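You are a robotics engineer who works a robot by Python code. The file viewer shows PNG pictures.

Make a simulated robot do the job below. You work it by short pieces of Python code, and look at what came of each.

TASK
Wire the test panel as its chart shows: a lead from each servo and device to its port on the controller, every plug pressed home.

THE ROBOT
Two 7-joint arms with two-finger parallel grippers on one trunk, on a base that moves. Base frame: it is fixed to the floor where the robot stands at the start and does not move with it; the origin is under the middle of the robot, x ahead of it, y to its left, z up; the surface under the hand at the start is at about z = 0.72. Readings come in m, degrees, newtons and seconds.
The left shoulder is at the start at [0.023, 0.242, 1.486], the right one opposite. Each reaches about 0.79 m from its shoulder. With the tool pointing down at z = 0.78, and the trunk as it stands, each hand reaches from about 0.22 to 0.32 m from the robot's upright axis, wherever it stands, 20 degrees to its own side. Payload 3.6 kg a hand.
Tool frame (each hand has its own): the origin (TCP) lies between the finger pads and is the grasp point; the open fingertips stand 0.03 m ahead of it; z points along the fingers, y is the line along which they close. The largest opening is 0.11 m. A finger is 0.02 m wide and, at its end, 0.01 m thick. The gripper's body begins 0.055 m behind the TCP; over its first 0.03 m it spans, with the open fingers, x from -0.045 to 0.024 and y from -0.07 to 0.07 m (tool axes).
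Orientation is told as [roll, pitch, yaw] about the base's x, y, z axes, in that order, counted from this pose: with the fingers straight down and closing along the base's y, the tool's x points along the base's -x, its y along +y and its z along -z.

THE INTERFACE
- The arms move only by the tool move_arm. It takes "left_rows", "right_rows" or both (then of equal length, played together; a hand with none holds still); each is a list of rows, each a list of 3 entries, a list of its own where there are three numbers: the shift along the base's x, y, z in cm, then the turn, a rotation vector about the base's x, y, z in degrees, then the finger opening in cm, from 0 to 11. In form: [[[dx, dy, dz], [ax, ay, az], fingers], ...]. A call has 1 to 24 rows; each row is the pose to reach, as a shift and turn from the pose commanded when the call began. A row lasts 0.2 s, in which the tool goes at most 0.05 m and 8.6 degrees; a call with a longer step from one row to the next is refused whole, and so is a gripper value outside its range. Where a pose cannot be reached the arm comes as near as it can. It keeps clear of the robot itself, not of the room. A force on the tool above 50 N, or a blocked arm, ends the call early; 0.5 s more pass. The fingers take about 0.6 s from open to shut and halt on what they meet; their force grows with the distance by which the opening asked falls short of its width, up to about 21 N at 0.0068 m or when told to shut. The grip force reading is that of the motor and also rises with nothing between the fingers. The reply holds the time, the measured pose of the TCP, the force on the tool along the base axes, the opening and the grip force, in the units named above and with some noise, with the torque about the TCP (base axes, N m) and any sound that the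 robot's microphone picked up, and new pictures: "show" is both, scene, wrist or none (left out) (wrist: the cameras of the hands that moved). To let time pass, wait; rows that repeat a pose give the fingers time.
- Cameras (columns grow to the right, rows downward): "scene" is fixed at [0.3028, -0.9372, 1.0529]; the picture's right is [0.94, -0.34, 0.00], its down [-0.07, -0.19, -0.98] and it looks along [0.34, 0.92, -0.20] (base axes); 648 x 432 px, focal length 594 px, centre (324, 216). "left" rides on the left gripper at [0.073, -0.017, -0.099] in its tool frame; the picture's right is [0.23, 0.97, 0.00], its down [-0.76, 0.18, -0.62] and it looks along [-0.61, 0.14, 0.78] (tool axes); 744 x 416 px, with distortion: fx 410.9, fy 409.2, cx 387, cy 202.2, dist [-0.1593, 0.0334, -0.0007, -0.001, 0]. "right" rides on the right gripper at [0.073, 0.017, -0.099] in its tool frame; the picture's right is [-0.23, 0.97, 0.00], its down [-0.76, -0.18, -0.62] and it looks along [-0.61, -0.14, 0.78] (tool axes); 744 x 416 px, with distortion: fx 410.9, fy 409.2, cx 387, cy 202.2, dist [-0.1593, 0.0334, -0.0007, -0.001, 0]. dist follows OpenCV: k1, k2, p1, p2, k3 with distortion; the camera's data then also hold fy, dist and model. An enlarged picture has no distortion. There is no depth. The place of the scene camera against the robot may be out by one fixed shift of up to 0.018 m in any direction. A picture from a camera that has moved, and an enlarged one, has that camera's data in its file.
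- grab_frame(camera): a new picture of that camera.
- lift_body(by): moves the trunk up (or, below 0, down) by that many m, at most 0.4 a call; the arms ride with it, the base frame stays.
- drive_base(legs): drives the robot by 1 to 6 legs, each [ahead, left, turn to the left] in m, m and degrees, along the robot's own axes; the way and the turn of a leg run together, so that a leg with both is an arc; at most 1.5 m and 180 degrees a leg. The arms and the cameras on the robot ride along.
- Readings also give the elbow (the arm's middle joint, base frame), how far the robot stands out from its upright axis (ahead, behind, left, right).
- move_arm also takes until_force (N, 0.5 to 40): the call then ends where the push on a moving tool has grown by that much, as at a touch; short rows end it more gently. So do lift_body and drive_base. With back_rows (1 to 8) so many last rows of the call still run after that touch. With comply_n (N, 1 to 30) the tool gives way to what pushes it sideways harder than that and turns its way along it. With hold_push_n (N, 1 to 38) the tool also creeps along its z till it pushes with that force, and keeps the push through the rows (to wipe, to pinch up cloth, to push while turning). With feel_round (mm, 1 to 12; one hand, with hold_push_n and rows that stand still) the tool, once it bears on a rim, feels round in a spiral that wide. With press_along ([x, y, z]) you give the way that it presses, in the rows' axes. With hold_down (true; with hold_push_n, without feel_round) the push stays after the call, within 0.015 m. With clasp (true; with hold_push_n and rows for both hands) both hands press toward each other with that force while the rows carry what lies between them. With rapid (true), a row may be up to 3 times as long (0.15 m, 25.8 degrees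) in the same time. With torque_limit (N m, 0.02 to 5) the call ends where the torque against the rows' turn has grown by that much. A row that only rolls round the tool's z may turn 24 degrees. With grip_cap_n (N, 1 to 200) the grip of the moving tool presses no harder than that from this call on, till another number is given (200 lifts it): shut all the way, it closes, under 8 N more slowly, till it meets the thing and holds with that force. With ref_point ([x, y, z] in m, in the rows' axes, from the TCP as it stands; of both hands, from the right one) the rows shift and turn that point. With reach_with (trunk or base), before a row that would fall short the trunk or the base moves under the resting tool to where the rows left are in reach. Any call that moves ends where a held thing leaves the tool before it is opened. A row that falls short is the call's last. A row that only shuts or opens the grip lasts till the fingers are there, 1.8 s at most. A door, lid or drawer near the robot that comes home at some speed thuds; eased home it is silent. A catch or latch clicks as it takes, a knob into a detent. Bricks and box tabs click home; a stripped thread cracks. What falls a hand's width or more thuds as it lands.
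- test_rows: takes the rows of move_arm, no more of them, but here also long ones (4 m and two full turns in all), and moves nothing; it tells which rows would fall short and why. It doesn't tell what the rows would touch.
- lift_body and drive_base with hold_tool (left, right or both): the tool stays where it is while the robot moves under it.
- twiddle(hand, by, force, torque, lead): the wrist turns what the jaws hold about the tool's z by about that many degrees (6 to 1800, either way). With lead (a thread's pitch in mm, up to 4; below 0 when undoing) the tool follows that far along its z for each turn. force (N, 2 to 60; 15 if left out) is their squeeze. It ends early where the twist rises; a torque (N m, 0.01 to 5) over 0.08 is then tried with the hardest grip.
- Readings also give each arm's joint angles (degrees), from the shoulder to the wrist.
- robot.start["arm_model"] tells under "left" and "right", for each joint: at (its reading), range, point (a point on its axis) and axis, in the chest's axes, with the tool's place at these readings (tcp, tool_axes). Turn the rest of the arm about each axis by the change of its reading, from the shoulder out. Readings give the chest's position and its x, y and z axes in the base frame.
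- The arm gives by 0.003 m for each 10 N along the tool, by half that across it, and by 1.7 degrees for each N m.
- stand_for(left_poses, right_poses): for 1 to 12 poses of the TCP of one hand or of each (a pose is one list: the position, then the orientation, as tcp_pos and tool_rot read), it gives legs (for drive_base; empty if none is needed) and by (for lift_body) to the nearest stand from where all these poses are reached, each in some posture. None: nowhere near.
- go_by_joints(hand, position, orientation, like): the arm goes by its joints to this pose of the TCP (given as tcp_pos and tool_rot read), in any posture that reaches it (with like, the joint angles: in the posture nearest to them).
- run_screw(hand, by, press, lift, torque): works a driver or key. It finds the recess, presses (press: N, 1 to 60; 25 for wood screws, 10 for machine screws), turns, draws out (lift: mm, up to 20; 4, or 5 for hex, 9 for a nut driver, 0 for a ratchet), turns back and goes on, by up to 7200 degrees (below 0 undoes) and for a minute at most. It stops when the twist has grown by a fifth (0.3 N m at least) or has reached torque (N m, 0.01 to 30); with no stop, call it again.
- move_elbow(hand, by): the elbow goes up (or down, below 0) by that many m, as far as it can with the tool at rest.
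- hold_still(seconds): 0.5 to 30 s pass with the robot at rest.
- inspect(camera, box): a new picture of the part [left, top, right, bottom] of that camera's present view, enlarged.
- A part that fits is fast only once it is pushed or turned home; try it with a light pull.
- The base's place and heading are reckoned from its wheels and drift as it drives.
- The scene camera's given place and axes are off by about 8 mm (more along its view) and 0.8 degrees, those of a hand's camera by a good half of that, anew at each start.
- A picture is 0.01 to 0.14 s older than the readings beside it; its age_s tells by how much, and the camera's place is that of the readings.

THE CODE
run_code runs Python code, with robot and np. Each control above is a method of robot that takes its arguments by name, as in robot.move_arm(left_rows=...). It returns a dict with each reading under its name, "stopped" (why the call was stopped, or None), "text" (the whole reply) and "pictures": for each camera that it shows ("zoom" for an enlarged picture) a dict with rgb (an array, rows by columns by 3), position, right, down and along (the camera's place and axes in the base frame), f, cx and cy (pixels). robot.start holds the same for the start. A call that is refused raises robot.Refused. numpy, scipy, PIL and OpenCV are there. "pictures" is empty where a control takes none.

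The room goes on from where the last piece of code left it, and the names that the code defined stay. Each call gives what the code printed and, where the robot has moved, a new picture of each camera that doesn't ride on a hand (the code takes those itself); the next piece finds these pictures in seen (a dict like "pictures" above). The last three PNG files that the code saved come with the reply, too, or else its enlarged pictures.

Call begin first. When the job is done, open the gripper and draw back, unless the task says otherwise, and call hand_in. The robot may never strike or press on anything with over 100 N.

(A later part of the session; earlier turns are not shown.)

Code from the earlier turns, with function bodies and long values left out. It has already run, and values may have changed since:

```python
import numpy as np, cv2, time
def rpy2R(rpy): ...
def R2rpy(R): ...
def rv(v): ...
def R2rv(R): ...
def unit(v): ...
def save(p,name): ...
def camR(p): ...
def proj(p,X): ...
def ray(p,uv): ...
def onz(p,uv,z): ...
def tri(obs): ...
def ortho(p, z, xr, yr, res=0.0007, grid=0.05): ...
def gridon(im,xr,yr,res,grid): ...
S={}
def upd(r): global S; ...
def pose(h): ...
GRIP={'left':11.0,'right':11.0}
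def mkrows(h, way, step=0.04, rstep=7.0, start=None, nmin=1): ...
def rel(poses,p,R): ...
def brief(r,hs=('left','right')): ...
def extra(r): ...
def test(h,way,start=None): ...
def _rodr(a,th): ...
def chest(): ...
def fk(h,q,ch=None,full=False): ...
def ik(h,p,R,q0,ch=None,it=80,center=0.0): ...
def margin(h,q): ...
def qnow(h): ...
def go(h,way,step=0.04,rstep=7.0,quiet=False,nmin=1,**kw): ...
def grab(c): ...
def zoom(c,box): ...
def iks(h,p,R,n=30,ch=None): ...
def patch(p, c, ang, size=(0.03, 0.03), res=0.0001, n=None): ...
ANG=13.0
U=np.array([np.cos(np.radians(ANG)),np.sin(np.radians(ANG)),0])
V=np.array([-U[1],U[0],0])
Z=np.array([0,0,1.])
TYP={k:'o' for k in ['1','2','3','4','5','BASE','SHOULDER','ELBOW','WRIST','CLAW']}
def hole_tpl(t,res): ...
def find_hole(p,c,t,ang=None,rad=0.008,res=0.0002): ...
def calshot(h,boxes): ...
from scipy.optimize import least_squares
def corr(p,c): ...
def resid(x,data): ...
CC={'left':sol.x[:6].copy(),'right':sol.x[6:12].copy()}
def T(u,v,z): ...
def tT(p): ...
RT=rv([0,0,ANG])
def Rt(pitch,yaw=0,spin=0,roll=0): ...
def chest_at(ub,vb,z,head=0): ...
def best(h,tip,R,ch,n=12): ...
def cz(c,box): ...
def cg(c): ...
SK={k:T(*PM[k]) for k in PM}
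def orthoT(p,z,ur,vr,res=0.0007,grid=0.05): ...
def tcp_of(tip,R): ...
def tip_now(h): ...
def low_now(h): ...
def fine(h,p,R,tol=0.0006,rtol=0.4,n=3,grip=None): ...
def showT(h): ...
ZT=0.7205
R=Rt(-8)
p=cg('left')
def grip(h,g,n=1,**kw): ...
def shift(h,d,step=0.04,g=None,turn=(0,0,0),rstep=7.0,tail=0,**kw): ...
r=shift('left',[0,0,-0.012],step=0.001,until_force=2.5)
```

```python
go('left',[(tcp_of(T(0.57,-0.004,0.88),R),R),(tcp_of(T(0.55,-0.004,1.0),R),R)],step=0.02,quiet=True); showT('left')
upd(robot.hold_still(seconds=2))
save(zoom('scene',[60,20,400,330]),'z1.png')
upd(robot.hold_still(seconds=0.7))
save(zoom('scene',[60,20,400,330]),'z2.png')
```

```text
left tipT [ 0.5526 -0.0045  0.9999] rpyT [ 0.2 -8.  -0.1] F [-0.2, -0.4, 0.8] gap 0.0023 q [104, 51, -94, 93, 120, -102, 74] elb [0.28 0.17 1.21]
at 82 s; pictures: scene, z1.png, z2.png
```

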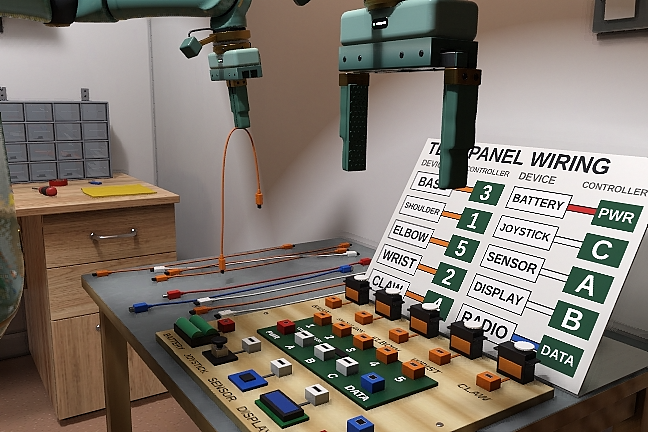

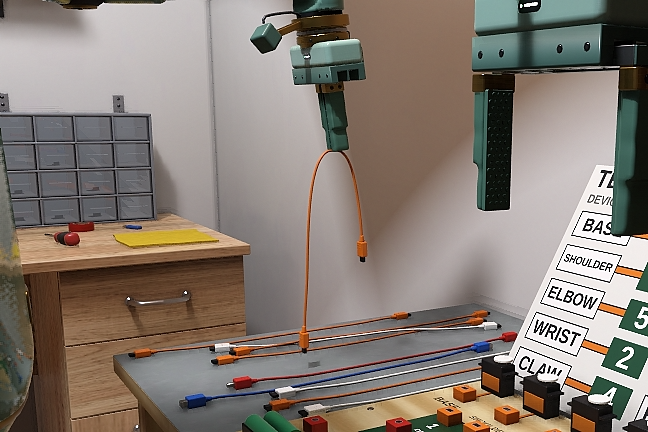

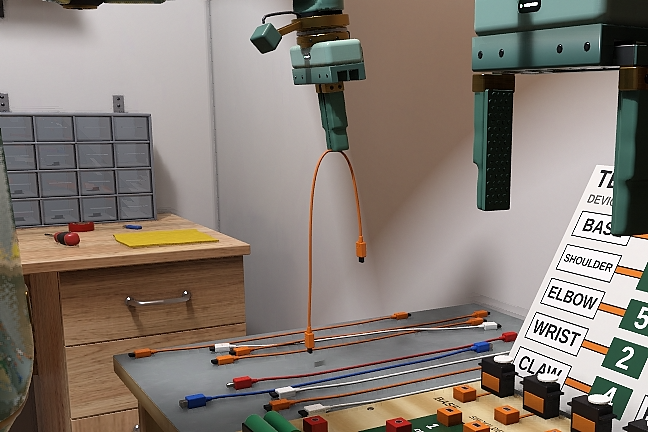

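```python
BETA=32
RI=Rt(-BETA); RL=Rt(-8)
def tst(h,tips):
    r=test(h,[(tcp_of(T(*t),R),R) for t,R in tips]); ok='every row' in r['text']
    if not ok: print(h,r['text'])
    return ok
def gt(h,t,R,g=None,**kw):
    kw.setdefault('quiet',True)
    r=go(h,[(tcp_of(T(*t),R),R,g)],**kw)
    if 'out of reach' in r['text']: extra(r)
    return r
print(tst('left',[((0.54,-0.004,1.1),RL),((0.54,-0.28,1.12),RL)]), tst('right',[((0.44,-0.45,0.92),RI),((0.45,-0.28,0.90),RI)]))
gt('left',(0.54,-0.004,1.10),RL,step=0.025); gt('left',(0.54,-0.28,1.12),RL,step=0.02); showT('left')
gt('right',(0.44,-0.45,0.92),RI,4.0); gt('right',(0.45,-0.28,0.89),RI); showT('right')
upd(robot.hold_still(seconds=5))
save(cg('right'),'r.png'); save(cg('left'),'l.png')
```

```text
True True
left tipT [ 0.5373 -0.2802  1.1178] rpyT [-0.1 -8.4 -0. ] F [0.0, 0.4, -0.1] gap 0.0023 q [120, 10, -96, 75, 139, -109, 100] elb [ 0.36 -0.03  1.31]
right tipT [ 0.4486 -0.2789  0.8899] rpyT [ -0.1 -31.9  -0.3] F [-0.2, -0.8, 0.1] gap 0.0395 q [79, 10, -94, 110, 78, -118, 139] elb [ 0.36 -0.57  1.09]
at 96 s; pictures: scene, r.png, l.png
```

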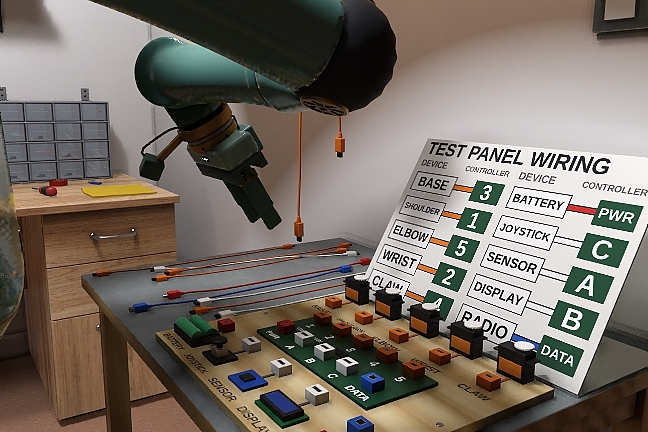

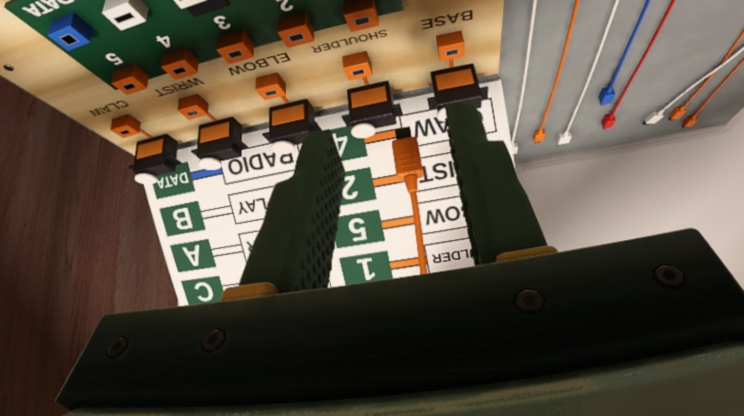

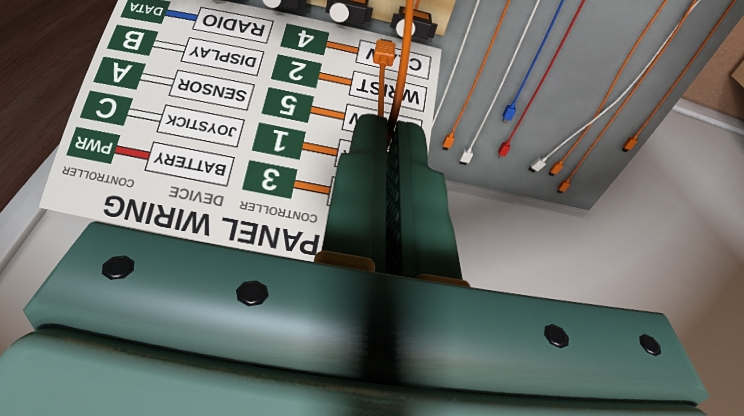

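```python
zs=[zoom('scene',b) for b in ([200,285,380,405],[330,312,510,432],[260,270,440,390])]
# coarse start from a few hand-picked hole pixels of the whole picture
ps=grab('scene')
man={'BATTERY':(226,321.5),'PWR':(286,323),'DATA':(372.5,377.5),'CLAW':(489,376),'BASE':(333,299),'DISPLAY':(317,390),'RADIO':(360,421)}
f=lambda c:np.r_[np.concatenate([proj(corr(ps,c),SK[k])-uv for k,uv in man.items()]),c[:3]*0.1,c[3:]*0.5]
s=least_squares(f,np.zeros(6)); cs=s.x; print(cs,np.round(s.fun,1))
for it in range(2):
    ob=[]
    for z in zs:
        q=corr(z,cs)
        for k in SK:
            h=find_hole(q,SK[k],TYP[k],rad=0.005)
            if h and h[1]>0.75: ob.append((z,k,h[2]))
    f=lambda c:np.r_[np.concatenate([(proj(corr(z,c),SK[k])-uv)/z['f']*750 for z,k,uv in ob]),c[:3]*0.02,c[3:]*0.1]
    s=least_squares(f,cs,loss='soft_l1',f_scale=0.3); cs=s.x; print(len(ob),cs,np.std(s.fun[:-6]))
CC['scene']=cs
def sockets_off(p,keys=None,thr=0.85,rad=0.008,show=True):
    out={}
    for k in (keys or SK):
        h=find_hole(p,SK[k],TYP[k],rad=rad)
        if h and h[1]>thr: out[k]=h
    if show:
        for k,h in out.items(): print(k,np.round(tT(h[0]-SK[k])*1e3,1),round(h[1],2),end='; ')
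        print()
    return out
pz=cz('right',[100,0,480,150]); o=sockets_off(pz)
a=cz('right',[344,105,468,205]); b=cz('scene',[245,195,353,267])
save(a,'z1.png'); save(b,'z2.png')
```

```text
[-4.9418  0.22    9.3397  0.4573  0.5245 -0.4696] [ 0.1  0.3 -0.  -0.   0.1 -0.4 -0.5 -0.1  0.5  0.1 -0.3 -0.7  0.3  0.8 -0.5  0.   0.9  0.2  0.3 -0.2]
37 [-6.0392 -1.2778 10.6103  0.29    0.5788 -0.5638] 0.082873206873531
37 [-6.0768 -1.3081 10.6082  0.2883  0.581  -0.5639] 0.08629803900625883
1 [-3.5  3.4  0. ] 0.89; 2 [-3.7  3.8  0. ] 0.97; 3 [-4.   4.2  0. ] 0.97; 4 [-4.2  4.7  0. ] 0.97; 5 [-4.5  5.4  0. ] 0.96; B [-3.6  4.4  0. ] 0.97; C [-3.9  5.   0. ] 0.97; BASE [-3.  3.  0.] 0.97; SHOULDER [-3.5  3.3  0. ] 0.96; ELBOW [-4.1  3.8  0. ] 0.96; WRIST [-4.6  4.6  0. ] 0.96; CLAW [-5.2  5.6  0. ] 0.95;
at 96 s; pictures: z1.png, z2.png
```

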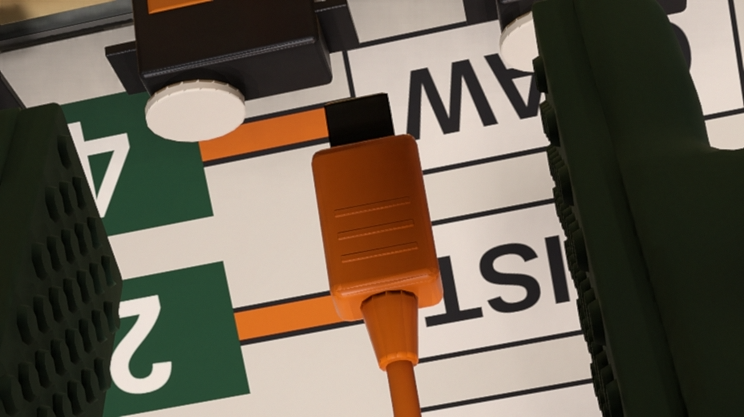

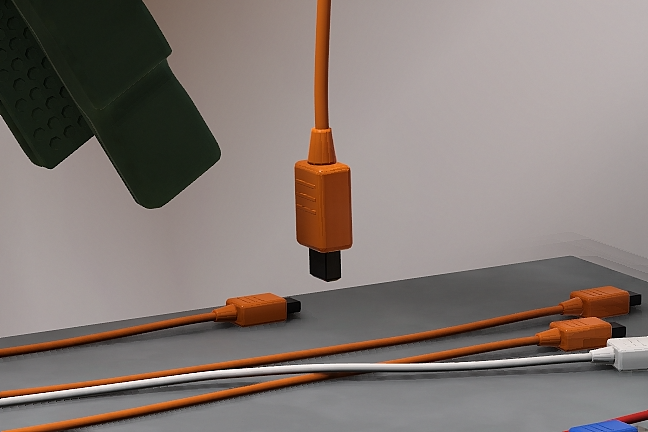

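```python
lib4 = r'''
from scipy.spatial import ConvexHull
from scipy.ndimage import map_coordinates, gaussian_filter
# plug frame: x = t (tip way), y = w (wide), z = n ; origin: middle of the body's front face.  mm: L,W,H,Lt,wt,ht
DIM={'o':[20.0,12.6,8.6,7.3,8.2,4.4],'w':[20.0,16.4,8.0,7.3,12.0,3.4],'r':[20.0,12.0,10.0,8.5,5.5,5.5],'b':[20.0,12.6,11.0,7.5,7.4,6.5]}
def rbox(x0,x1,W,H,c):
    out=[]
    for x,sx in((x0,1),(x1,-1)):
        for sy in(-1,1):
            for sz in(-1,1):
                out+=[(x,sy*(W/2-c),sz*(H/2-c)),(x+sx*c,sy*W/2,sz*(H/2-c)),(x+sx*c,sy*(W/2-c),sz*H/2)]
    return np.array(out)*1e-3
def cone(x0,r0,x1,r1,n=16):
    a=np.arange(n)*2*np.pi/n
    return np.vstack([np.c_[np.full(n,x),r*np.cos(a),r*np.sin(a)] for x,r in((x0,r0),(x1,r1))])*1e-3
def parts(t,d=None):
    L,W,H,Lt,wt,ht=DIM[t] if d is None else d
    tip=np.vstack([cone(-0.3,wt/2,Lt-0.6,wt/2),cone(Lt,wt/2-0.6,Lt,wt/2-0.6)]) if t=='r' else rbox(-0.6,Lt,wt,ht,0.5)
    return [rbox(-L,0,W,H,0.6),tip,cone(-L+0.3,3.3,-L-7.5,2.1)]
def _inside(poly,uv,m=0.0):
    e=np.roll(poly,-1,0)-poly; nn=np.c_[e[:,1],-e[:,0]]; nn/=np.linalg.norm(nn,axis=1,keepdims=True)+1e-12
    return (((uv[:,None,:]-poly[None])*nn[None]).sum(-1)<m).all(1)
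def rayhit(o,X,box):
    c,R,lo,hi=box; a=(o-c)@R; b=(X-c)@R; d=b-a+1e-12
    t0=(lo-a)/d; t1=(hi-a)/d
    tn=np.minimum(t0,t1).max(1); tf=np.maximum(t0,t1).min(1)
    return (tn<tf)&(tn<0.999)&(tf>0)
def finger_boxes(h):
    p,R=pose(h); g=S[h+'_finger_gap']/2
    return [(p,R,np.array([-0.0108,g+0.0006,-0.055]),np.array([0.0108,g+0.013,0.0308])),(p,R,np.array([-0.0108,-g-0.013,-0.055]),np.array([0.0108,-g-0.0006,0.0308])),(p,R,np.array([-0.045,-0.07,-0.13]),np.array([0.024,0.07,-0.055]))]
def samples(p,t,c,R,occ=(),d=None,ds=0.0006):
    PP=parts(t,d); uvs=[proj(p,c+P@R.T) for P in PP]; hs=[ConvexHull(u).vertices for u in uvs]
    polys=[u[h] for u,h in zip(uvs,hs)]
    camx=((p['position']-c)@R)[0]
    out=[]
    for i,(P,h,poly) in enumerate(zip(PP,hs,polys)):
        for j in range(len(h)):
            j2=(j+1)%len(h); e=poly[j2]-poly[j]; le=np.linalg.norm(e)
            lm=le/p['f']*np.linalg.norm(c-p['position'])
            if lm<0.0012: continue
            n=max(1,int(lm/ds)); s=(np.arange(n)+0.5)/n
            uv=poly[j]+s[:,None]*e; X=P[h[j]]+s[:,None]*(P[h[j2]]-P[h[j]])
            ok=np.ones(n,bool)
            for k in range(3):
                if k==i: continue
                if i==0 and k==1 and camx<0: continue
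                ok&=~_inside(polys[k],uv,1.0)
            for b in occ: ok&=~rayhit(p['position'],c+X@R.T,b)
            H,W=p['rgb'].shape[:2]; ok&=(uv[:,0]>3)&(uv[:,0]<W-4)&(uv[:,1]>3)&(uv[:,1]<H-4)
            for m in np.where(ok)[0]: out.append((X[m],np.array([e[1],-e[0]])/le,i,h[j],h[j2],s[m]))
    if not out: return None
    return [np.array(a) for a in zip(*out)]
def prep(p):
    if 'lab' not in p:
        g=np.sqrt(p['rgb'].astype(np.float32)/255)*100
        p['lab']=cv2.GaussianBlur(g,(0,0),0.9)
    return p['lab']
def samp(im,uv):
    sh=uv.shape[:-1]; u=uv.reshape(-1,2).astype(np.float32); n=len(u); m=(n+999)//1000
    u=np.vstack([u,np.zeros((m*1000-n,2),np.float32)]).reshape(m,1000,2)
    o=cv2.remap(im,u[...,0],u[...,1],cv2.INTER_LINEAR,borderMode=cv2.BORDER_REPLICATE)
    return o.reshape(m*1000,-1)[:n].reshape(*sh,-1)
def classmap(p,t):
    a=p['rgb'].astype(np.float32)+4; r,g,b=a[...,0],a[...,1],a[...,2]; mx=a.max(2); mn=a.min(2)
    if t=='o': m=(r>1.45*g)&(r<3.6*g)&(g>1.15*b)&(r>45)
    elif t=='r': m=(r>2.3*g)&(g<1.35*b)&(r>45)
    elif t=='b': m=(b>1.6*r)&(b>1.25*g)&(b>40)
    else: m=(mn>0.68*mx)&(mx>75)
    return m.astype(np.float32)
def coarse(ps,t,c,R,rng,step,occ=(),axes=None):
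    axes=np.eye(3) if axes is None else np.asarray(axes)
    G=np.stack(np.meshgrid(*[np.arange(-r,r+1e-9,step) if r>0 else np.zeros(1) for r in rng],indexing='ij'),-1).reshape(-1,3)@axes
    tot=np.zeros(len(G))
    for p in ps:
        sm=samples(p,t,c,R,occ,ds=0.0012)
        if sm is None: continue
        X,N,part=sm[:3]; uv0=proj(p,c+X@R.T); pxm=p['f']/np.linalg.norm(c-p['position'])
        im=cv2.GaussianBlur(prep(p),(0,0),max(0.6,step*pxm*0.3)); cm=cv2.GaussianBlur(classmap(p,t),(0,0),1.5)
        dk=cv2.GaussianBlur((p['rgb'].max(2)<70).astype(np.float32),(0,0),1.5)
        c0=proj(p,c); dl=max(2,step*pxm*0.8); D=proj(p,c+G)-c0
        sc=np.linalg.norm(c-p['position'])/np.linalg.norm(c+G-p['position'],axis=1)
        for i0 in range(0,len(G),6000):
            sl=slice(i0,i0+6000)
            uv=c0+(uv0-c0)[None]*sc[sl,None,None]+D[sl,None,:]
            e=np.minimum(np.linalg.norm(samp(im,uv+N*dl)-samp(im,uv-N*dl),axis=-1)/25,1)
            s=e[:,part!=1].mean(1)+(e[:,part==1].mean(1)*0.5 if (part==1).any() else 0)
            if (part!=1).any():
                ui=uv[:,part!=1]; Ni=N[part!=1]
                s+=samp(cm,ui-Ni*dl*1.3).mean((1,2))-(0.5*samp(cm,ui+Ni*dl*1.3).mean((1,2)) if t!='w' else 0)
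            if t in 'ow' and (part==1).any(): s+=0.7*samp(dk,uv[:,part==1]-N[part==1]*dl).mean((1,2))
            H,W=im.shape[:2]; s*=((uv[...,0]>0)&(uv[...,0]<W)&(uv[...,1]>0)&(uv[...,1]<H)).mean(1)
            tot[sl]+=s
    return c+G[tot.argmax()],tot.max()/len(ps)
def fitplug(ps,t,c,R,occ=(),prior=(20,20,20,20,20,20),wins=(1.6,1.0,0.6,0.4),freedim=False,shiftv=None):
    # prior: sigmas along plug axes (mm) and about them (deg). shiftv: index of views that may shift by themselves
    c0,R0_=c.copy(),R.copy(); d=np.array(DIM[t],float); d0=d.copy(); x=np.zeros(6); nv=len(ps); sh=np.zeros((nv,2))
    def cur(x): return c0+R0_@(x[:3]*1e-3), R0_@rv(x[3:6])
    for win in wins:
        c,R=cur(x); obs=[]
        for vi,p in enumerate(ps):
            sm=samples(p,t,c,R,occ,d)
            if sm is None: continue
            X,N,part,ia,ib,s=sm; pxm=p['f']/np.linalg.norm(c-p['position'])*1e-3
            uv=proj(p,c+X@R.T)+sh[vi]*pxm; w=max(2.0,win*pxm); o=np.arange(-w-1,w+1.01,0.5)
            pr_=samp(prep(p),uv[:,None,:]+o[None,:,None]*N[:,None,:])
            g=np.linalg.norm(pr_[:,4:]-pr_[:,:-4],axis=-1); oo=o[2:-2]
            j=(g*np.exp(-0.5*(oo/w)**2)).argmax(1); gm=g[np.arange(len(j)),j]
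            ok=(gm>3)&(j>0)&(j<len(oo)-1)
            obs.append((vi,p,part[ok],ia[ok],ib[ok],s[ok],N[ok],(uv+oo[j][:,None]*N)[ok],pxm,np.minimum(gm[ok]/10,1)))
        def res(y):
            c,R=cur(y[:6]); dd=y[6:12] if freedim else d; PP=parts(t,dd); out=[]; s2=y[12:].reshape(nv,2)
            off=np.cumsum([0]+[len(P) for P in PP]); PA=np.vstack(PP)
            for vi,p,part,ia,ib,s,N,uv,pxm,wt in obs:
                X=PA[off[part]+ia]*(1-s[:,None])+PA[off[part]+ib]*s[:,None]
                out.append((((proj(p,c+X@R.T)-uv)/pxm+s2[vi])*N).sum(1)*wt*np.where(part==2,0.5,1))
            out.append(y[:6]/np.array(prior)*0.3); out.append((y[6:12]-d0)*0.05)
            out.append(np.concatenate([s2[v]*(0.1 if shiftv and v in shiftv else 100) for v in range(nv)]))
            return np.concatenate(out)
        so=least_squares(res,np.r_[x,d,sh.ravel()],loss='cauchy',f_scale=max(0.1,win/4),max_nfev=25)
        x=so.x[:6]; sh=so.x[12:].reshape(nv,2)
        if freedim: d=so.x[6:12]
    r=so.fun[:-(12+2*nv)]
    return (*cur(x),dict(d=d,n=len(r),inl=float(np.mean(np.abs(r)<0.15)) if len(r) else 0,sh=sh))
def overlay(p,t,c,R,occ=(),d=None,marks=(),crop=None,sh=(0,0)):
    im=p['rgb'].copy(); sm=samples(p,t,c,R,occ,d,ds=0.0008); pxm=p['f']/np.linalg.norm(c-p['position'])*1e-3
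    if sm is not None:
        for u in proj(p,c+sm[0]@R.T)+np.array(sh)*pxm: cv2.circle(im,(int(u[0]*16),int(u[1]*16)),18,(0,255,0),-1,cv2.LINE_AA,4)
    for m in marks:
        u=proj(p,m); cv2.drawMarker(im,(int(round(u[0])),int(round(u[1]))),(0,255,255),cv2.MARKER_CROSS,9,1)
    if crop:
        u=proj(p,c-0.004*R[:,0]); x0=int(np.clip(u[0]-crop/2,0,im.shape[1]-crop)); im=im[:,x0:x0+crop]
    return im
def side(ims,name):
    H=max(i.shape[0] for i in ims); save(np.hstack([np.pad(i,((0,H-i.shape[0]),(0,4),(0,0))) for i in ims]),name)
def Rplug(yaw=0,tilt=0,lat=0):
    # plug pointing down, wide axis along v; tilt>0: tip toward +u
    return rv([0,0,ANG+yaw])@rv([0,-tilt,0])@rv([lat,0,0])@np.array([[0,0,1],[0,1,0],[-1,0,0.]])
def pdesc(R):
    t=RT.T@R[:,0]; w=RT.T@R[:,1]
    return 'tilt_u %.1f tilt_v %.1f yaw %.1f'%(np.degrees(np.arctan2(t[0],-t[2])),np.degrees(np.arctan2(t[1],-t[2])),np.degrees(np.arctan2(-w[0],w[1])))
'''
open('lib4.py','w').write(lib4); exec(lib4)
OFF=np.zeros(3)
def czs(box):
    p=corr(zoom('scene',box),CC['scene']); p['position']=p['position']+OFF; return p
OFF=T(-0.004,0.0038,0)
b['position']=b['position']+OFF
t0=time.time()
c,sc=coarse([a,b],'o',T(0.50,-0.28,0.86),Rplug(),(0.015,0.015,0.015),0.001); print(tT(c),sc,time.time()-t0)
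c,Rp,inf=fitplug([a,b],'o',c,Rplug(),freedim=True,shiftv=[1]); print(tT(c),pdesc(Rp),inf,time.time()-t0)
side([overlay(a,'o',c,Rp,d=inf['d'],crop=400),overlay(b,'o',c,Rp,d=inf['d'],crop=400,sh=inf['sh'][1])],'z1.png')
```

```text
[ 0.4957 -0.281   0.865 ] 3.038895010948181 1.020106554031372
[ 0.4926 -0.2812  0.8664] tilt_u 1.8 tilt_v -0.8 yaw -3.3 {'d': array([19.5053, 12.412 ,  8.5992,  7.1938,  7.6345,  4.6547]), 'n': 267, 'inl': 0.9550561797752809, 'sh': array([[0.    , 0.    ],
       [2.8087, 1.2086]])} 1.3281683921813965
at 96 s; pictures: z1.png
```

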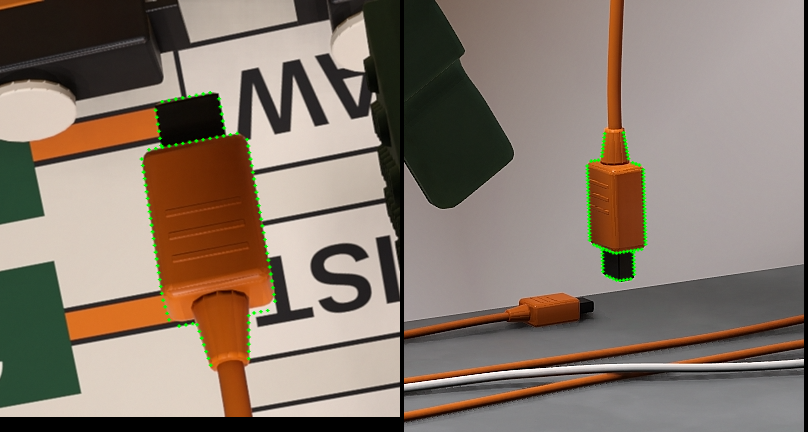

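```python
def boxat(cam,X,w=124,h=70,dy=0):
    if cam=='scene':
        p=corr(ps,CC['scene']); p['position']=p['position']+OFF; W,H=648,432
    else:
        p=campose(cam); W,H=744,416
    u=proj(p,X); x0=np.clip(u[0]-w/2,0,W-w); y0=np.clip(u[1]+dy-h/2,0,H-h)
    return [x0,y0,x0+w,y0+h]
CAMT={}
for h in ('left','right'):
    upd(robot.hold_still(seconds=0.5)); p=grab(h); pp,RR=pose(h)
    CAMT[h]=(RR.T@(p['position']-pp),RR.T@camR(p),{k:p[k] for k in ('f','fy','cx','cy','dist')})
    print(h,CAMT[h][0],CAMT[h][1].T)
def campose(h):
    pp,RR=pose(h); t,M,k=CAMT[h]; M=RR@M
    return corr(dict(k,position=pp+RR@t,right=M[:,0],down=M[:,1],along=M[:,2]),CC[h])
DIM['o']=[19.6,12.5,8.6,7.2,7.8,4.5]
for i in range(4):
    upd(robot.hold_still(seconds=0.6))
    a=cz('right',boxat('right',c+0.008*Z,170,96)); b=czs(boxat('scene',c+0.008*Z,108,72))
    c1,sc=coarse([a,b],'o',c,Rp,(0.006,0.006,0.004),0.001)
    c1,R1,inf=fitplug([a,b],'o',c1,Rp,freedim=True); print(tT(c1),pdesc(R1),inf['d'],round(inf['inl'],2))
side([overlay(a,'o',c1,R1,d=inf['d'],crop=400),overlay(b,'o',c1,R1,d=inf['d'],crop=400)],'z1.png')
```

```text
left [ 0.0729 -0.0168 -0.0992] [[ 0.2277  0.9737  0.0002]
 [-0.7627  0.1784 -0.6217]
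 [-0.6054  0.1414  0.7833]]
right [ 0.0758  0.0163 -0.0985] [[-0.2276  0.9738 -0.0002]
 [-0.7618 -0.1782 -0.6229]
 [-0.6065 -0.1416  0.7823]]
[ 0.4957 -0.2814  0.8647] tilt_u 1.8 tilt_v -0.8 yaw -2.7 [19.6364 12.6501  8.4298  7.2618  7.7808  4.5429] 0.95
[ 0.4957 -0.2814  0.8647] tilt_u 1.8 tilt_v -0.8 yaw -2.6 [19.6224 12.6498  8.419   7.2392  7.7946  4.5324] 0.91
[ 0.4957 -0.2814  0.8647] tilt_u 1.8 tilt_v -0.8 yaw -2.7 [19.6437 12.6461  8.4374  7.2657  7.7881  4.5384] 0.95
[ 0.4957 -0.2814  0.8647] tilt_u 1.8 tilt_v -0.8 yaw -2.8 [19.6593 12.6476  8.4473  7.2684  7.7882  4.5392] 0.92
at 99 s; pictures: scene, z1.png
```

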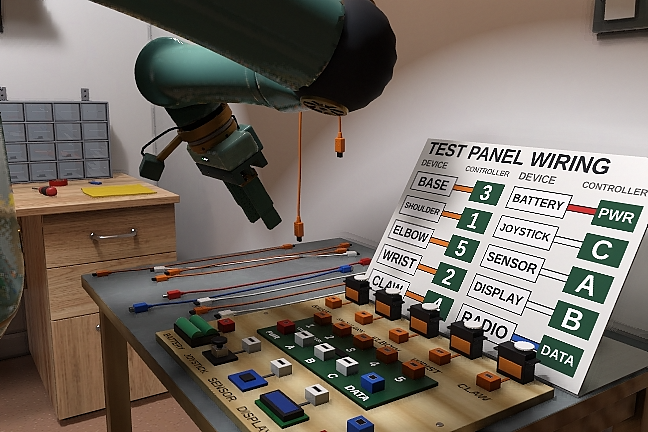

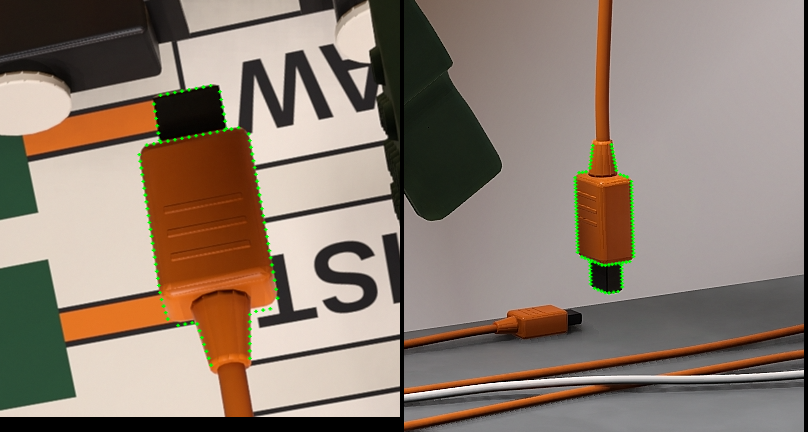

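```python
DIM['o']=[19.65,12.6,8.45,7.25,7.8,4.5]
def grasp_pose(c,Rp,up=0.0078,fw=0.003,beta=None):
    beta=BETA if beta is None else beta
    t,w,n=Rp.T; b=np.radians(beta)
    z=np.cos(b)*t+np.sin(b)*n; R=np.c_[np.cross(w,z),w,z]
    return c-up*t+fw*n, R
def intool(h,c,Rp):
    p,R=pose(h); return (c-p-0.03*R[:,2])@R, R.T@Rp
def ihdesc(h,c,Rp):
    p,R=pose(h); d=(p+0.03*R[:,2]-c)@Rp; M=R.T@Rp
    return 'fingertip in plug frame (up,w,fw) mm %s lean %.1f side %.1f twist %.1f'%(np.round([-d[0]*1e3,d[1]*1e3,d[2]*1e3],1),np.degrees(np.arctan2(M[0,0],M[2,0])),np.degrees(np.arcsin(M[1,0])),np.degrees(np.arcsin(M[1,2])))
c,Rp=c1,R1
tip,Rg=grasp_pose(c,Rp)
go('right',[(tcp_of(tip-0.03*U,Rg),Rg,3.0),(tcp_of(tip,Rg),Rg,3.0)],step=0.012,quiet=True); fine('right',tcp_of(tip,Rg),Rg)
def look2(t,c,Rp,rng=0.004,scene=True,name='z1.png',h='right',prior=(20,20,20,10,10,10),shiftv=None):
    occ=finger_boxes(h)
    vs=[cz(h,boxat(h,c+0.006*Z,190,106))]
    if scene: vs.append(czs(boxat('scene',c+0.004*Z,108,72)))
    if rng: c,sc=coarse(vs,t,c,Rp,(rng,)*3,0.001 if rng<=0.016 else 0.0015,occ)
    c,Rp,inf=fitplug(vs,t,c,Rp,occ,prior=prior,shiftv=shiftv)
    print('plug',tT(c),pdesc(Rp),'inl %.2f n %d'%(inf['inl'],inf['n']),'|',ihdesc(h,c,Rp),np.round(inf['sh'][-1],1))
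    if name: side([overlay(v,t,c,Rp,occ,crop=400,sh=inf['sh'][i]) for i,v in enumerate(vs)],name)
    return c,Rp,inf,vs
c,Rp,inf,vs=look2('o',c,Rp,rng=0)
```

```text
plug [ 0.4963 -0.2806  0.8646] tilt_u 1.7 tilt_v -0.9 yaw -1.5 inl 0.75 n 179 | fingertip in plug frame (up,w,fw) mm [ 8.9 -0.4  1.5] lean 32.2 side -0.1 twist 1.8 [-0.  0.]
at 102 s; pictures: scene, z1.png
```

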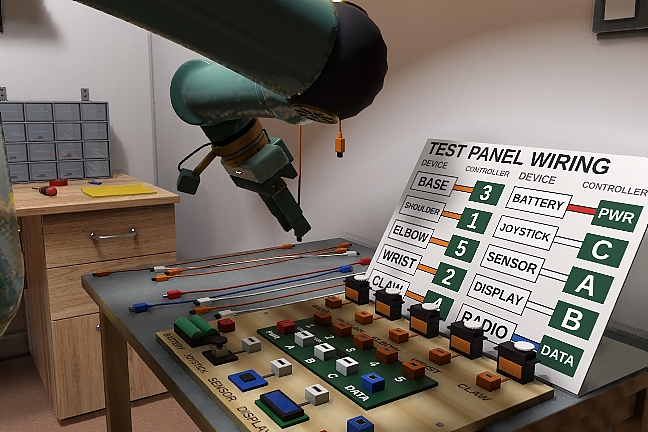

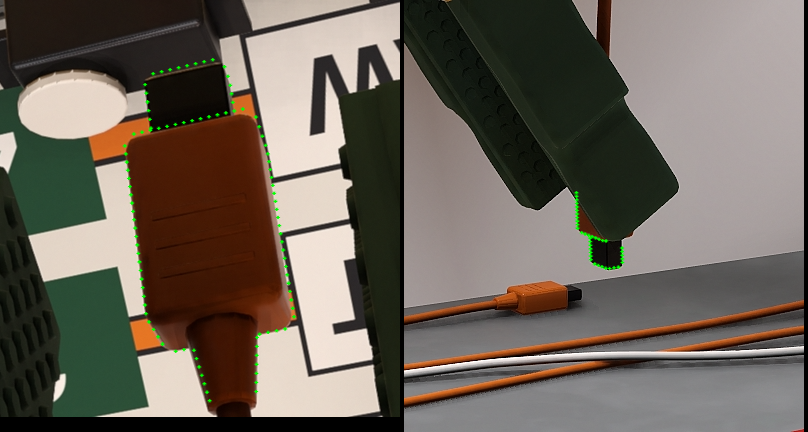

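```python
c,Rp,inf,vs=look2('o',c,Rp,rng=0,shiftv=[1],name=None)
tip,Rg=grasp_pose(c,Rp); fine('right',tcp_of(tip,Rg),Rg,tol=0.0008,rtol=2)
grip('right',1.7); grip('right',0); showT('right'); print(S['right_grasp_force'])
c,Rp,inf,vs=look2('o',c,Rp,rng=0.002,shiftv=[1])
```

```text
plug [ 0.4977 -0.2808  0.8641] tilt_u 2.2 tilt_v -1.1 yaw -1.2 inl 0.84 n 186 | fingertip in plug frame (up,w,fw) mm [ 9.4 -0.1  0.2] lean 31.6 side -0.2 twist 2.1 [-1.4 -0.2]
right tipT [ 0.5012 -0.2815  0.8713] rpyT [ -1.4 -34.2  -0.3] F [-0.5, 0.2, -0.5] gap 0.0123 q [77, 9, -94, 99, 70, -109, 128] elb [ 0.36 -0.56  1.08]
20.7
plug [ 0.4971 -0.2819  0.8646] tilt_u 2.5 tilt_v -1.1 yaw -3.6 inl 0.90 n 147 | fingertip in plug frame (up,w,fw) mm [6.6 0.6 4.4] lean 31.7 side 0.1 twist -2.5 [-1.2  0.5]
at 105 s; pictures: scene, z1.png
```

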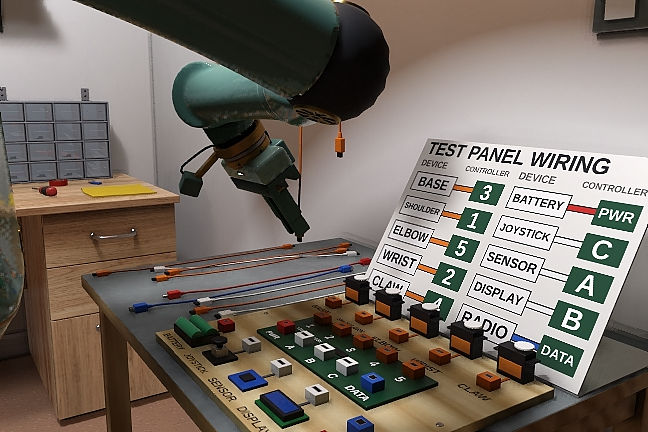

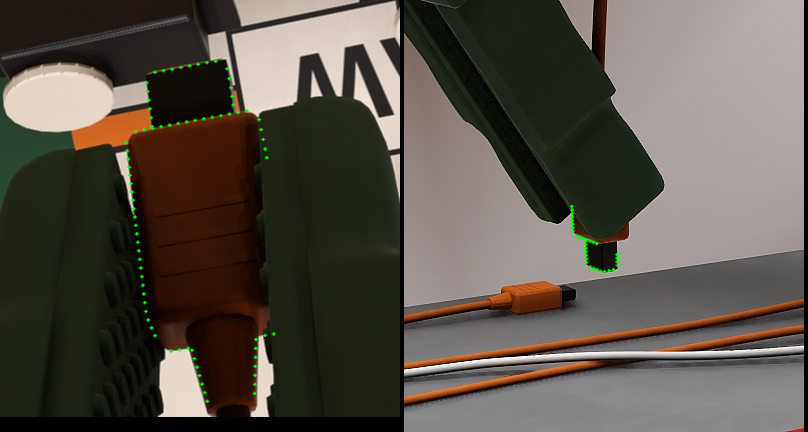

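```python
def go2(Lw,Rw,step=0.03,rstep=6.0,**kw):
    # each: (tcp,R) or None
    P={h:pose(h) for h in('left','right')}; tg={'left':Lw,'right':Rw}; n=1
    for h in tg:
        if tg[h] is None: tg[h]=P[h]
        n=max(n,int(np.ceil(max(np.linalg.norm(tg[h][0]-P[h][0])/step,np.linalg.norm(R2rv(tg[h][1]@P[h][1].T))/rstep))))
    n=min(n,24); rows={}
    for h in tg:
        d=(tg[h][0]-P[h][0])*100; v=R2rv(tg[h][1]@P[h][1].T)
        rows[h+'_rows']=[[list(map(float,d*i/n)),list(map(float,v*i/n)),float(GRIP[h])] for i in range(1,n+1)]
    if kw.pop('check',True):
        tr=robot.test_rows(**rows)
        if 'every row' not in tr['text']: print('NOT MOVED:',tr['text']); return None
    r=upd(robot.move_arm(**rows,**kw))
    if r.get('stopped') or 'out of reach' in r['text']: extra(r)
    return r
def baseT(): b=S['robot x, y, heading']; return np.r_[tT([b[0],b[1],0])[:2],b[2]]
def drive_to(v,u=0.0,**kw):
    b=baseT(); d=T(u-b[0],v-b[1],0); Rh=rv([0,0,b[2]]); d=Rh.T@d
    r=upd(robot.drive_base(legs=[[float(d[0]),float(d[1]),0.0]],**kw)); 
    if r.get('stopped'): extra(r)
    print('base',baseT()); return r
IH=intool('right',c,Rp); print(IH)
def hand_for(cw,Rw,IH):
    R=Rw@IH[1].T; return cw-R@IH[0]-0.03*R[:,2], R
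def plug_now(IH,h='right'):
    p,R=pose(h); return p+0.03*R[:,2]+R@IH[0], R@IH[1]
# jaws force the wide axis onto the tool's y
def square(IH):
    t=IH[1][:,0].copy(); t[1]=0; t=unit(t); w=np.array([0,1.,0])*np.sign(IH[1][1,1]); return IH[0],np.c_[t,w,np.cross(t,w)]
IH=square(IH)
drive_to(-0.45); showT('left'); showT('right')
tgt='WRIST'
r=go2((tcp_of(T(0.60,-0.43,1.03),RL),RL),hand_for(SK[tgt]+OFF+0.04*Z,Rplug(),IH),step=0.02); showT('left'); showT('right')
save(cg('right'),'r.png')
```

```text
(array([ 0.0072, -0.0004,  0.0033]), array([[ 0.5254, -0.0386, -0.85  ],
       [ 0.0016,  0.999 , -0.0444],
       [ 0.8509,  0.022 ,  0.5249]]))
base [-0.0022 -0.4444 12.4   ]
left tipT [ 0.5435 -0.4284  1.1192] rpyT [ 0.  -8.4 -0.1] F [0.9, 0.3, -0.1] gap 0.0023 q [120, 10, -96, 75, 139, -109, 100] elb [ 0.36 -0.18  1.31]
right tipT [ 0.5056 -0.4277  0.8715] rpyT [ -1.3 -34.2  -0.5] F [-0.6, -1.3, 0.0] gap 0.0123 q [77, 9, -94, 99, 70, -109, 128] elb [ 0.36 -0.71  1.08]
left tipT [ 0.5985 -0.43    1.029 ] rpyT [-0.  -8.1 -0. ] F [-0.5, -0.8, 0.3] gap 0.0023 q [108, 5, -97, 62, 127, -103, 88] elb [ 0.38 -0.2   1.25]
right tipT [ 0.5884 -0.4736  0.7927] rpyT [  0.  -31.7  -0.1] F [1.3, -0.7, 0.7] gap 0.0123 q [72, 11, -93, 78, 58, -80, 102] elb [ 0.35 -0.72  1.06]
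at 110 s; pictures: scene, r.png
```

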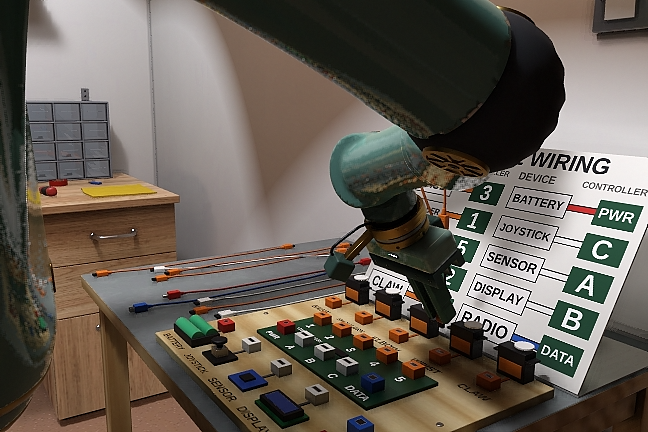

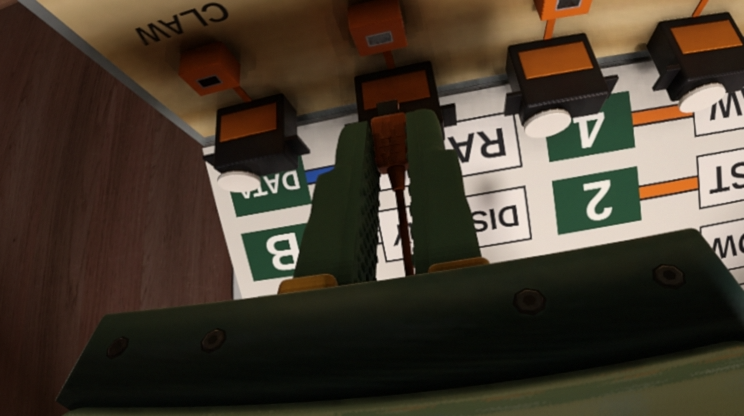

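```python
r=go2((tcp_of(T(0.60,-0.43,0.985),RL),RL),hand_for(SK[tgt]+OFF+0.016*Z,Rplug(),IH),step=0.01); showT('right')
def measure(tgt,IH,scene=True,name='z1.png',rng=0.0):
    t=TYP[tgt]; c,Rp=plug_now(IH); occ=finger_boxes('right')
    a=cz('right',boxat('right',c,200,112))
    h=find_hole(a,SK[tgt]+OFF,t,rad=0.009)
    print('hole (hand cam)',None if h is None else (np.round(tT(h[0]-SK[tgt])*1e3,1),round(h[1],2)))
    if rng: c,_=coarse([a],t,c,Rp,(rng,rng,rng),0.001,occ)
    c1,R1,inf=fitplug([a],t,c,Rp,occ,prior=(1,1,1,1,2,1),wins=(1.0,0.6,0.4))
    print('hand: plug-model',np.round(tT(c1-c)*1e3,1),pdesc(R1),round(inf['inl'],2))
    out=dict(a=a,h=h,c1=c1,R1=R1); ims=[overlay(a,t,c1,R1,occ,crop=400,marks=[] if h is None else [h[0]])]
    Lt=DIM[t][3]*1e-3
    if h is not None: print('hand: tip - hole',np.round(tT(c1+Lt*R1[:,0]-h[0])*1e3,1))
    if scene:
        so=(h[0]-SK[tgt]) if h is not None else OFF
        b=corr(zoom('scene',boxat('scene',c-0.004*Z,108,72)),CC['scene']); b['position']=b['position']+so
        hs=find_hole(b,SK[tgt]+so,t,rad=0.004)
        print('hole (scene)',None if hs is None else (np.round(tT(hs[0]-SK[tgt]-so)*1e3,1),round(hs[1],2)))
        c2,R2,inf2=fitplug([a,b],t,c1,R1,occ,prior=(3,3,3,1,2,1),wins=(2.5,1.6,1.0,0.6,0.4))
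        print('both: tip - hole',np.round(tT(c2+Lt*R2[:,0]-SK[tgt]-so)*1e3,1),pdesc(R2),round(inf2['inl'],2))
        out.update(b=b,c2=c2,R2=R2,so=so)
        ims=[overlay(a,t,c2,R2,occ,crop=400,marks=[SK[tgt]+so]),overlay(b,t,c2,R2,occ,crop=400,marks=[SK[tgt]+so])]
    side(ims,name); return out
m=measure(tgt,IH)
```

```text
right tipT [ 0.5878 -0.4716  0.7693] rpyT [  0.  -31.7  -0.1] F [0.4, 0.1, -0.3] gap 0.0123 q [71, 10, -95, 74, 55, -76, 102] elb [ 0.35 -0.72  1.05]
hole (hand cam) (array([-4. ,  2.7,  0. ]), 0.78)
hand: plug-model [-0.2 -0.1 -0.4] tilt_u -0.0 tilt_v -0.2 yaw -0.1 0.93
hand: tip - hole [-1.   1.8  9.3]
hole (scene) (array([ 0.3, -0.1,  0. ]), 0.75)
both: tip - hole [-1.2 -0.2  7.7] tilt_u 0.3 tilt_v -0.2 yaw -0.2 0.71
at 111 s; pictures: scene, z1.png
```

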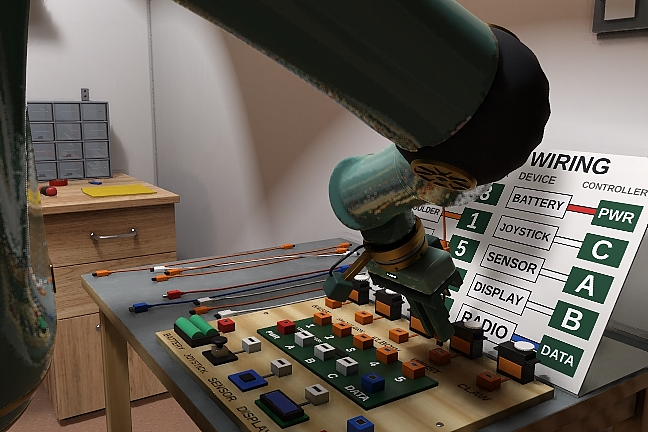

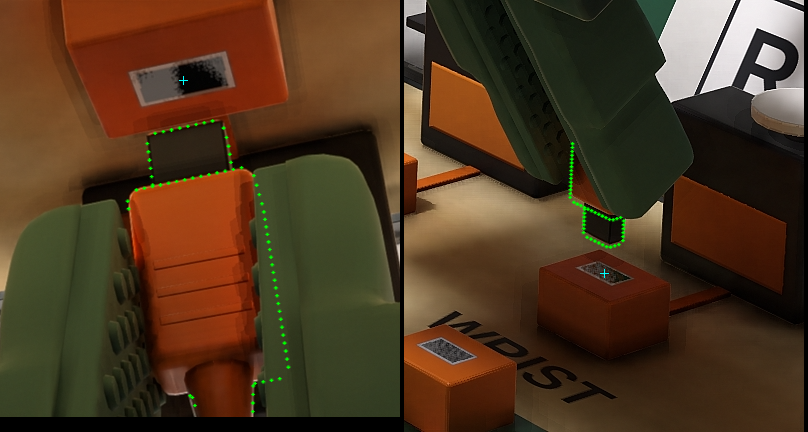

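```python
RIM={'o':(6.8,10.7),'w':(5.8,14.4),'r':(8.1,8.1),'b':(8.8,9.7)}
def hole_tpl2(t,res):
    n=int(round(0.014/res))|1; m=int(round(0.0185/res))|1
    a=(np.arange(n)-n//2)*res*1e3; b=(np.arange(m)-m//2)*res*1e3
    A,B=np.meshgrid(a,b,indexing='ij'); h,w=RIM[t]
    d=np.hypot(A,B)-h/2 if t=='r' else np.maximum(np.abs(A)-h/2,np.abs(B)-w/2)
    return np.clip(d/0.3+0.5,0,1).astype(np.float32)
def find_hole(p,c,t,ang=None,rad=0.008,res=0.00015):
    ang=ANG if ang is None else ang
    uv=proj(p,c); H,W=p['rgb'].shape[:2]
    if (np.asarray(c)-p['position'])@p['along']<0.03 or not(8<uv[0]<W-8 and 8<uv[1]<H-8): return None
    im,P=patch(p,c,ang,(0.014+2*rad,0.0185+2*rad),res); im=im.astype(np.float32)
    n0,m0=im.shape[0]//2,im.shape[1]//2; k=int(0.008/res)
    if t=='w':
        g=im.mean(2); top=np.percentile(g[n0-k:n0+k,m0-k:m0+k],60); g=np.clip(g,0.7*top,0.95*top)
    else:
        g=(im.max(2)-im.min(2))/(im.max(2)+25); top=np.percentile(g[n0-k:n0+k,m0-k:m0+k],75); g=np.clip(g,0.3*top,0.9*top)
    T_=hole_tpl2(t,res)
    sc=cv2.matchTemplate(g.astype(np.float32),T_,cv2.TM_CCOEFF_NORMED)
    i,j=np.unravel_index(sc.argmax(),sc.shape)
    if i in (0,sc.shape[0]-1) or j in (0,sc.shape[1]-1): return None
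    di=0.5*(sc[i-1,j]-sc[i+1,j])/(sc[i-1,j]-2*sc[i,j]+sc[i+1,j]); dj=0.5*(sc[i,j-1]-sc[i,j+1])/(sc[i,j-1]-2*sc[i,j]+sc[i,j+1])
    X=P[i+T_.shape[0]//2,j+T_.shape[1]//2]+di*(P[1,0]-P[0,0])+dj*(P[0,1]-P[0,0])
    q=proj(p,np.array([X+a*0.005*U+b*0.008*V for a in(-1,1) for b in (-1,1)]))
    if q.min()<0 or q[:,0].max()>W or q[:,1].max()>H: return None
    return X,float(sc[i,j]),proj(p,X)
def _withtool(h,raw):
    t,M,k=CAMT[h]; Rt_=camR(raw)@M.T; p=raw['position']-Rt_@t
    q=corr(raw,CC[h]); q['tool']=(p,Rt_); return q
def cz(h,box): return _withtool(h,zoom(h,box))
def cg(h): return _withtool(h,grab(h))
def settle(s=0.5): upd(robot.hold_still(seconds=s))
def measure(tgt,IH,scene=True,name='z1.png',rng=0.0,wait=0.5):
    if wait: settle(wait)
    t=TYP[tgt]; c,Rp=plug_now(IH); occ=finger_boxes('right')
    a=cz('right',boxat('right',c+0.004*Rp[:,0],200,112))
    p,R=a['tool']; c=p+0.03*R[:,2]+R@IH[0]; Rp=R@IH[1]
    h=find_hole(a,SK[tgt]+OFF,t,rad=0.008)
    if rng: c_,_=coarse([a],t,c,Rp,(rng,rng,rng),0.001,occ)
    else: c_=c
    c1,R1,inf=fitplug([a],t,c_,Rp,occ,prior=(0.7,0.7,0.7,0.7,1,0.7),wins=(1.0,0.6,0.4))
    Lt=DIM[t][3]*1e-3
    out=dict(a=a,h=h,c1=c1,R1=R1); ims=[overlay(a,t,c1,R1,occ,crop=400,marks=[] if h is None else [h[0]])]
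    if h is not None:
        out['e1']=tT(c1+Lt*R1[:,0]-h[0])
        print('hand: hole off',np.round(tT(h[0]-SK[tgt])*1e3,1),'sc %.2f'%h[1],'plug-model',np.round(tT(c1-c)*1e3,1),'inl %.2f n %d'%(inf['inl'],inf['n']),'TIP-HOLE',np.round(out['e1']*1e3,1))
    else: print('no hole found')
    if scene:
        so=(h[0]-SK[tgt]) if h is not None else OFF
        b=corr(zoom('scene',boxat('scene',c-0.004*Z,108,72)),CC['scene']); b['position']=b['position']+so
        hs=find_hole(b,SK[tgt]+so,t,rad=0.004)
        c2,R2,inf2=fitplug([a,b],t,c1,R1,occ,prior=(3,3,3,1,2,1),wins=(2.0,1.3,0.8,0.5,0.4))
        out.update(b=b,c2=c2,R2=R2,so=so,e2=tT(c2+Lt*R2[:,0]-SK[tgt]-so))
        print('both: scene hole',None if hs is None else (np.round(tT(hs[0]-SK[tgt]-so)*1e3,1),round(hs[1],2)),pdesc(R2),'inl %.2f n %d'%(inf2['inl'],inf2['n']),'TIP-HOLE',np.round(out['e2']*1e3,1))
        ims=[overlay(a,t,c2,R2,occ,crop=400,marks=[SK[tgt]+so]),overlay(b,t,c2,R2,occ,crop=400,marks=[SK[tgt]+so])]
    if name: side(ims,name)
    return out
m=measure(tgt,IH); showT('right')
```

```text
hand: hole off [-4.   2.7  0. ] sc 0.97 plug-model [-0.  -0.2 -0. ] inl 0.93 n 15 TIP-HOLE [-0.5 -0.1  9.4]
both: scene hole (array([0.1, 0.1, 0. ]), 0.95) tilt_u 0.2 tilt_v 0.3 yaw -0.1 inl 0.79 n 114 TIP-HOLE [-1.1  0.   7.5]
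right tipT [ 0.5878 -0.4714  0.7693] rpyT [  0.  -31.7  -0.1] F [-0.3, -0.5, 0.7] gap 0.0123 q [71, 10, -95, 74, 55, -76, 102] elb [ 0.35 -0.72  1.05]
at 112 s; pictures: scene, z1.png
```

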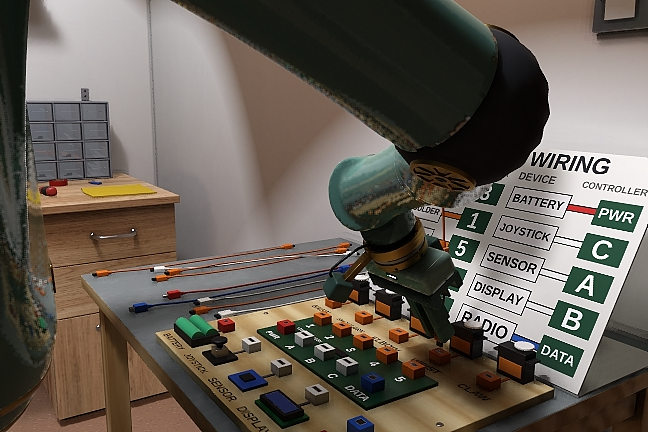

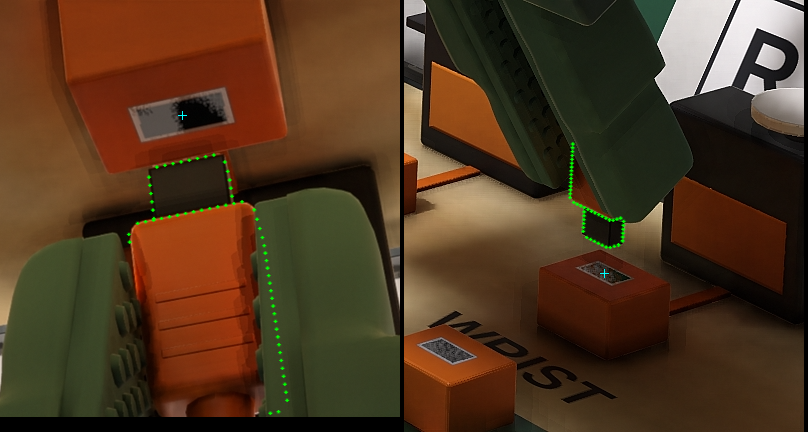

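```python
def inh(a,c,Rp):
    p,R=a['tool']; return (c-p-0.03*R[:,2])@R, R.T@Rp
print(IH[0]*1e3, inh(m['a'],m['c2'],m['R2'])[0]*1e3)
a0=vs[0]; a=m['a']
print((c-a0['position'])@camR(a0)*1e3,(m['c2']-a['position'])@camR(a)*1e3)
print(pose('right')[0],a['tool'][0],R2rpy(a['tool'][1]),S['right_tool_rot'])
def fingers_on(im,a,h='right'):
    p,R=a['tool']; g=S[h+'_finger_gap']/2
    for s in(-1,1):
        P=np.array([[0.01,s*g,0.0],[0.01,s*g,0.03],[-0.01,s*g,0.03],[-0.01,s*g,0.0]])
        cv2.polylines(im,[proj(a,p+P@R.T).round().astype(np.int32)],False,(255,0,255),1,cv2.LINE_AA)
    return im
p,R=a['tool']; cc=p+0.03*R[:,2]+R@IH[0]
save(fingers_on(overlay(a,'o',cc,R@IH[1]),a),'z1.png')
```

```text
[ 7.2135 -0.3701  3.259 ] [ 8.7202 -1.2628  4.4737]
[  0.8937 -30.2193 150.2229] [  0.8721 -29.7837 148.319 ]
[ 0.6634 -0.3306  0.7948] [ 0.6641 -0.3317  0.7945] [ -0.0463 -31.6819  12.9296] [0.0, -31.7, 12.9]
at 112 s; pictures: z1.png
```

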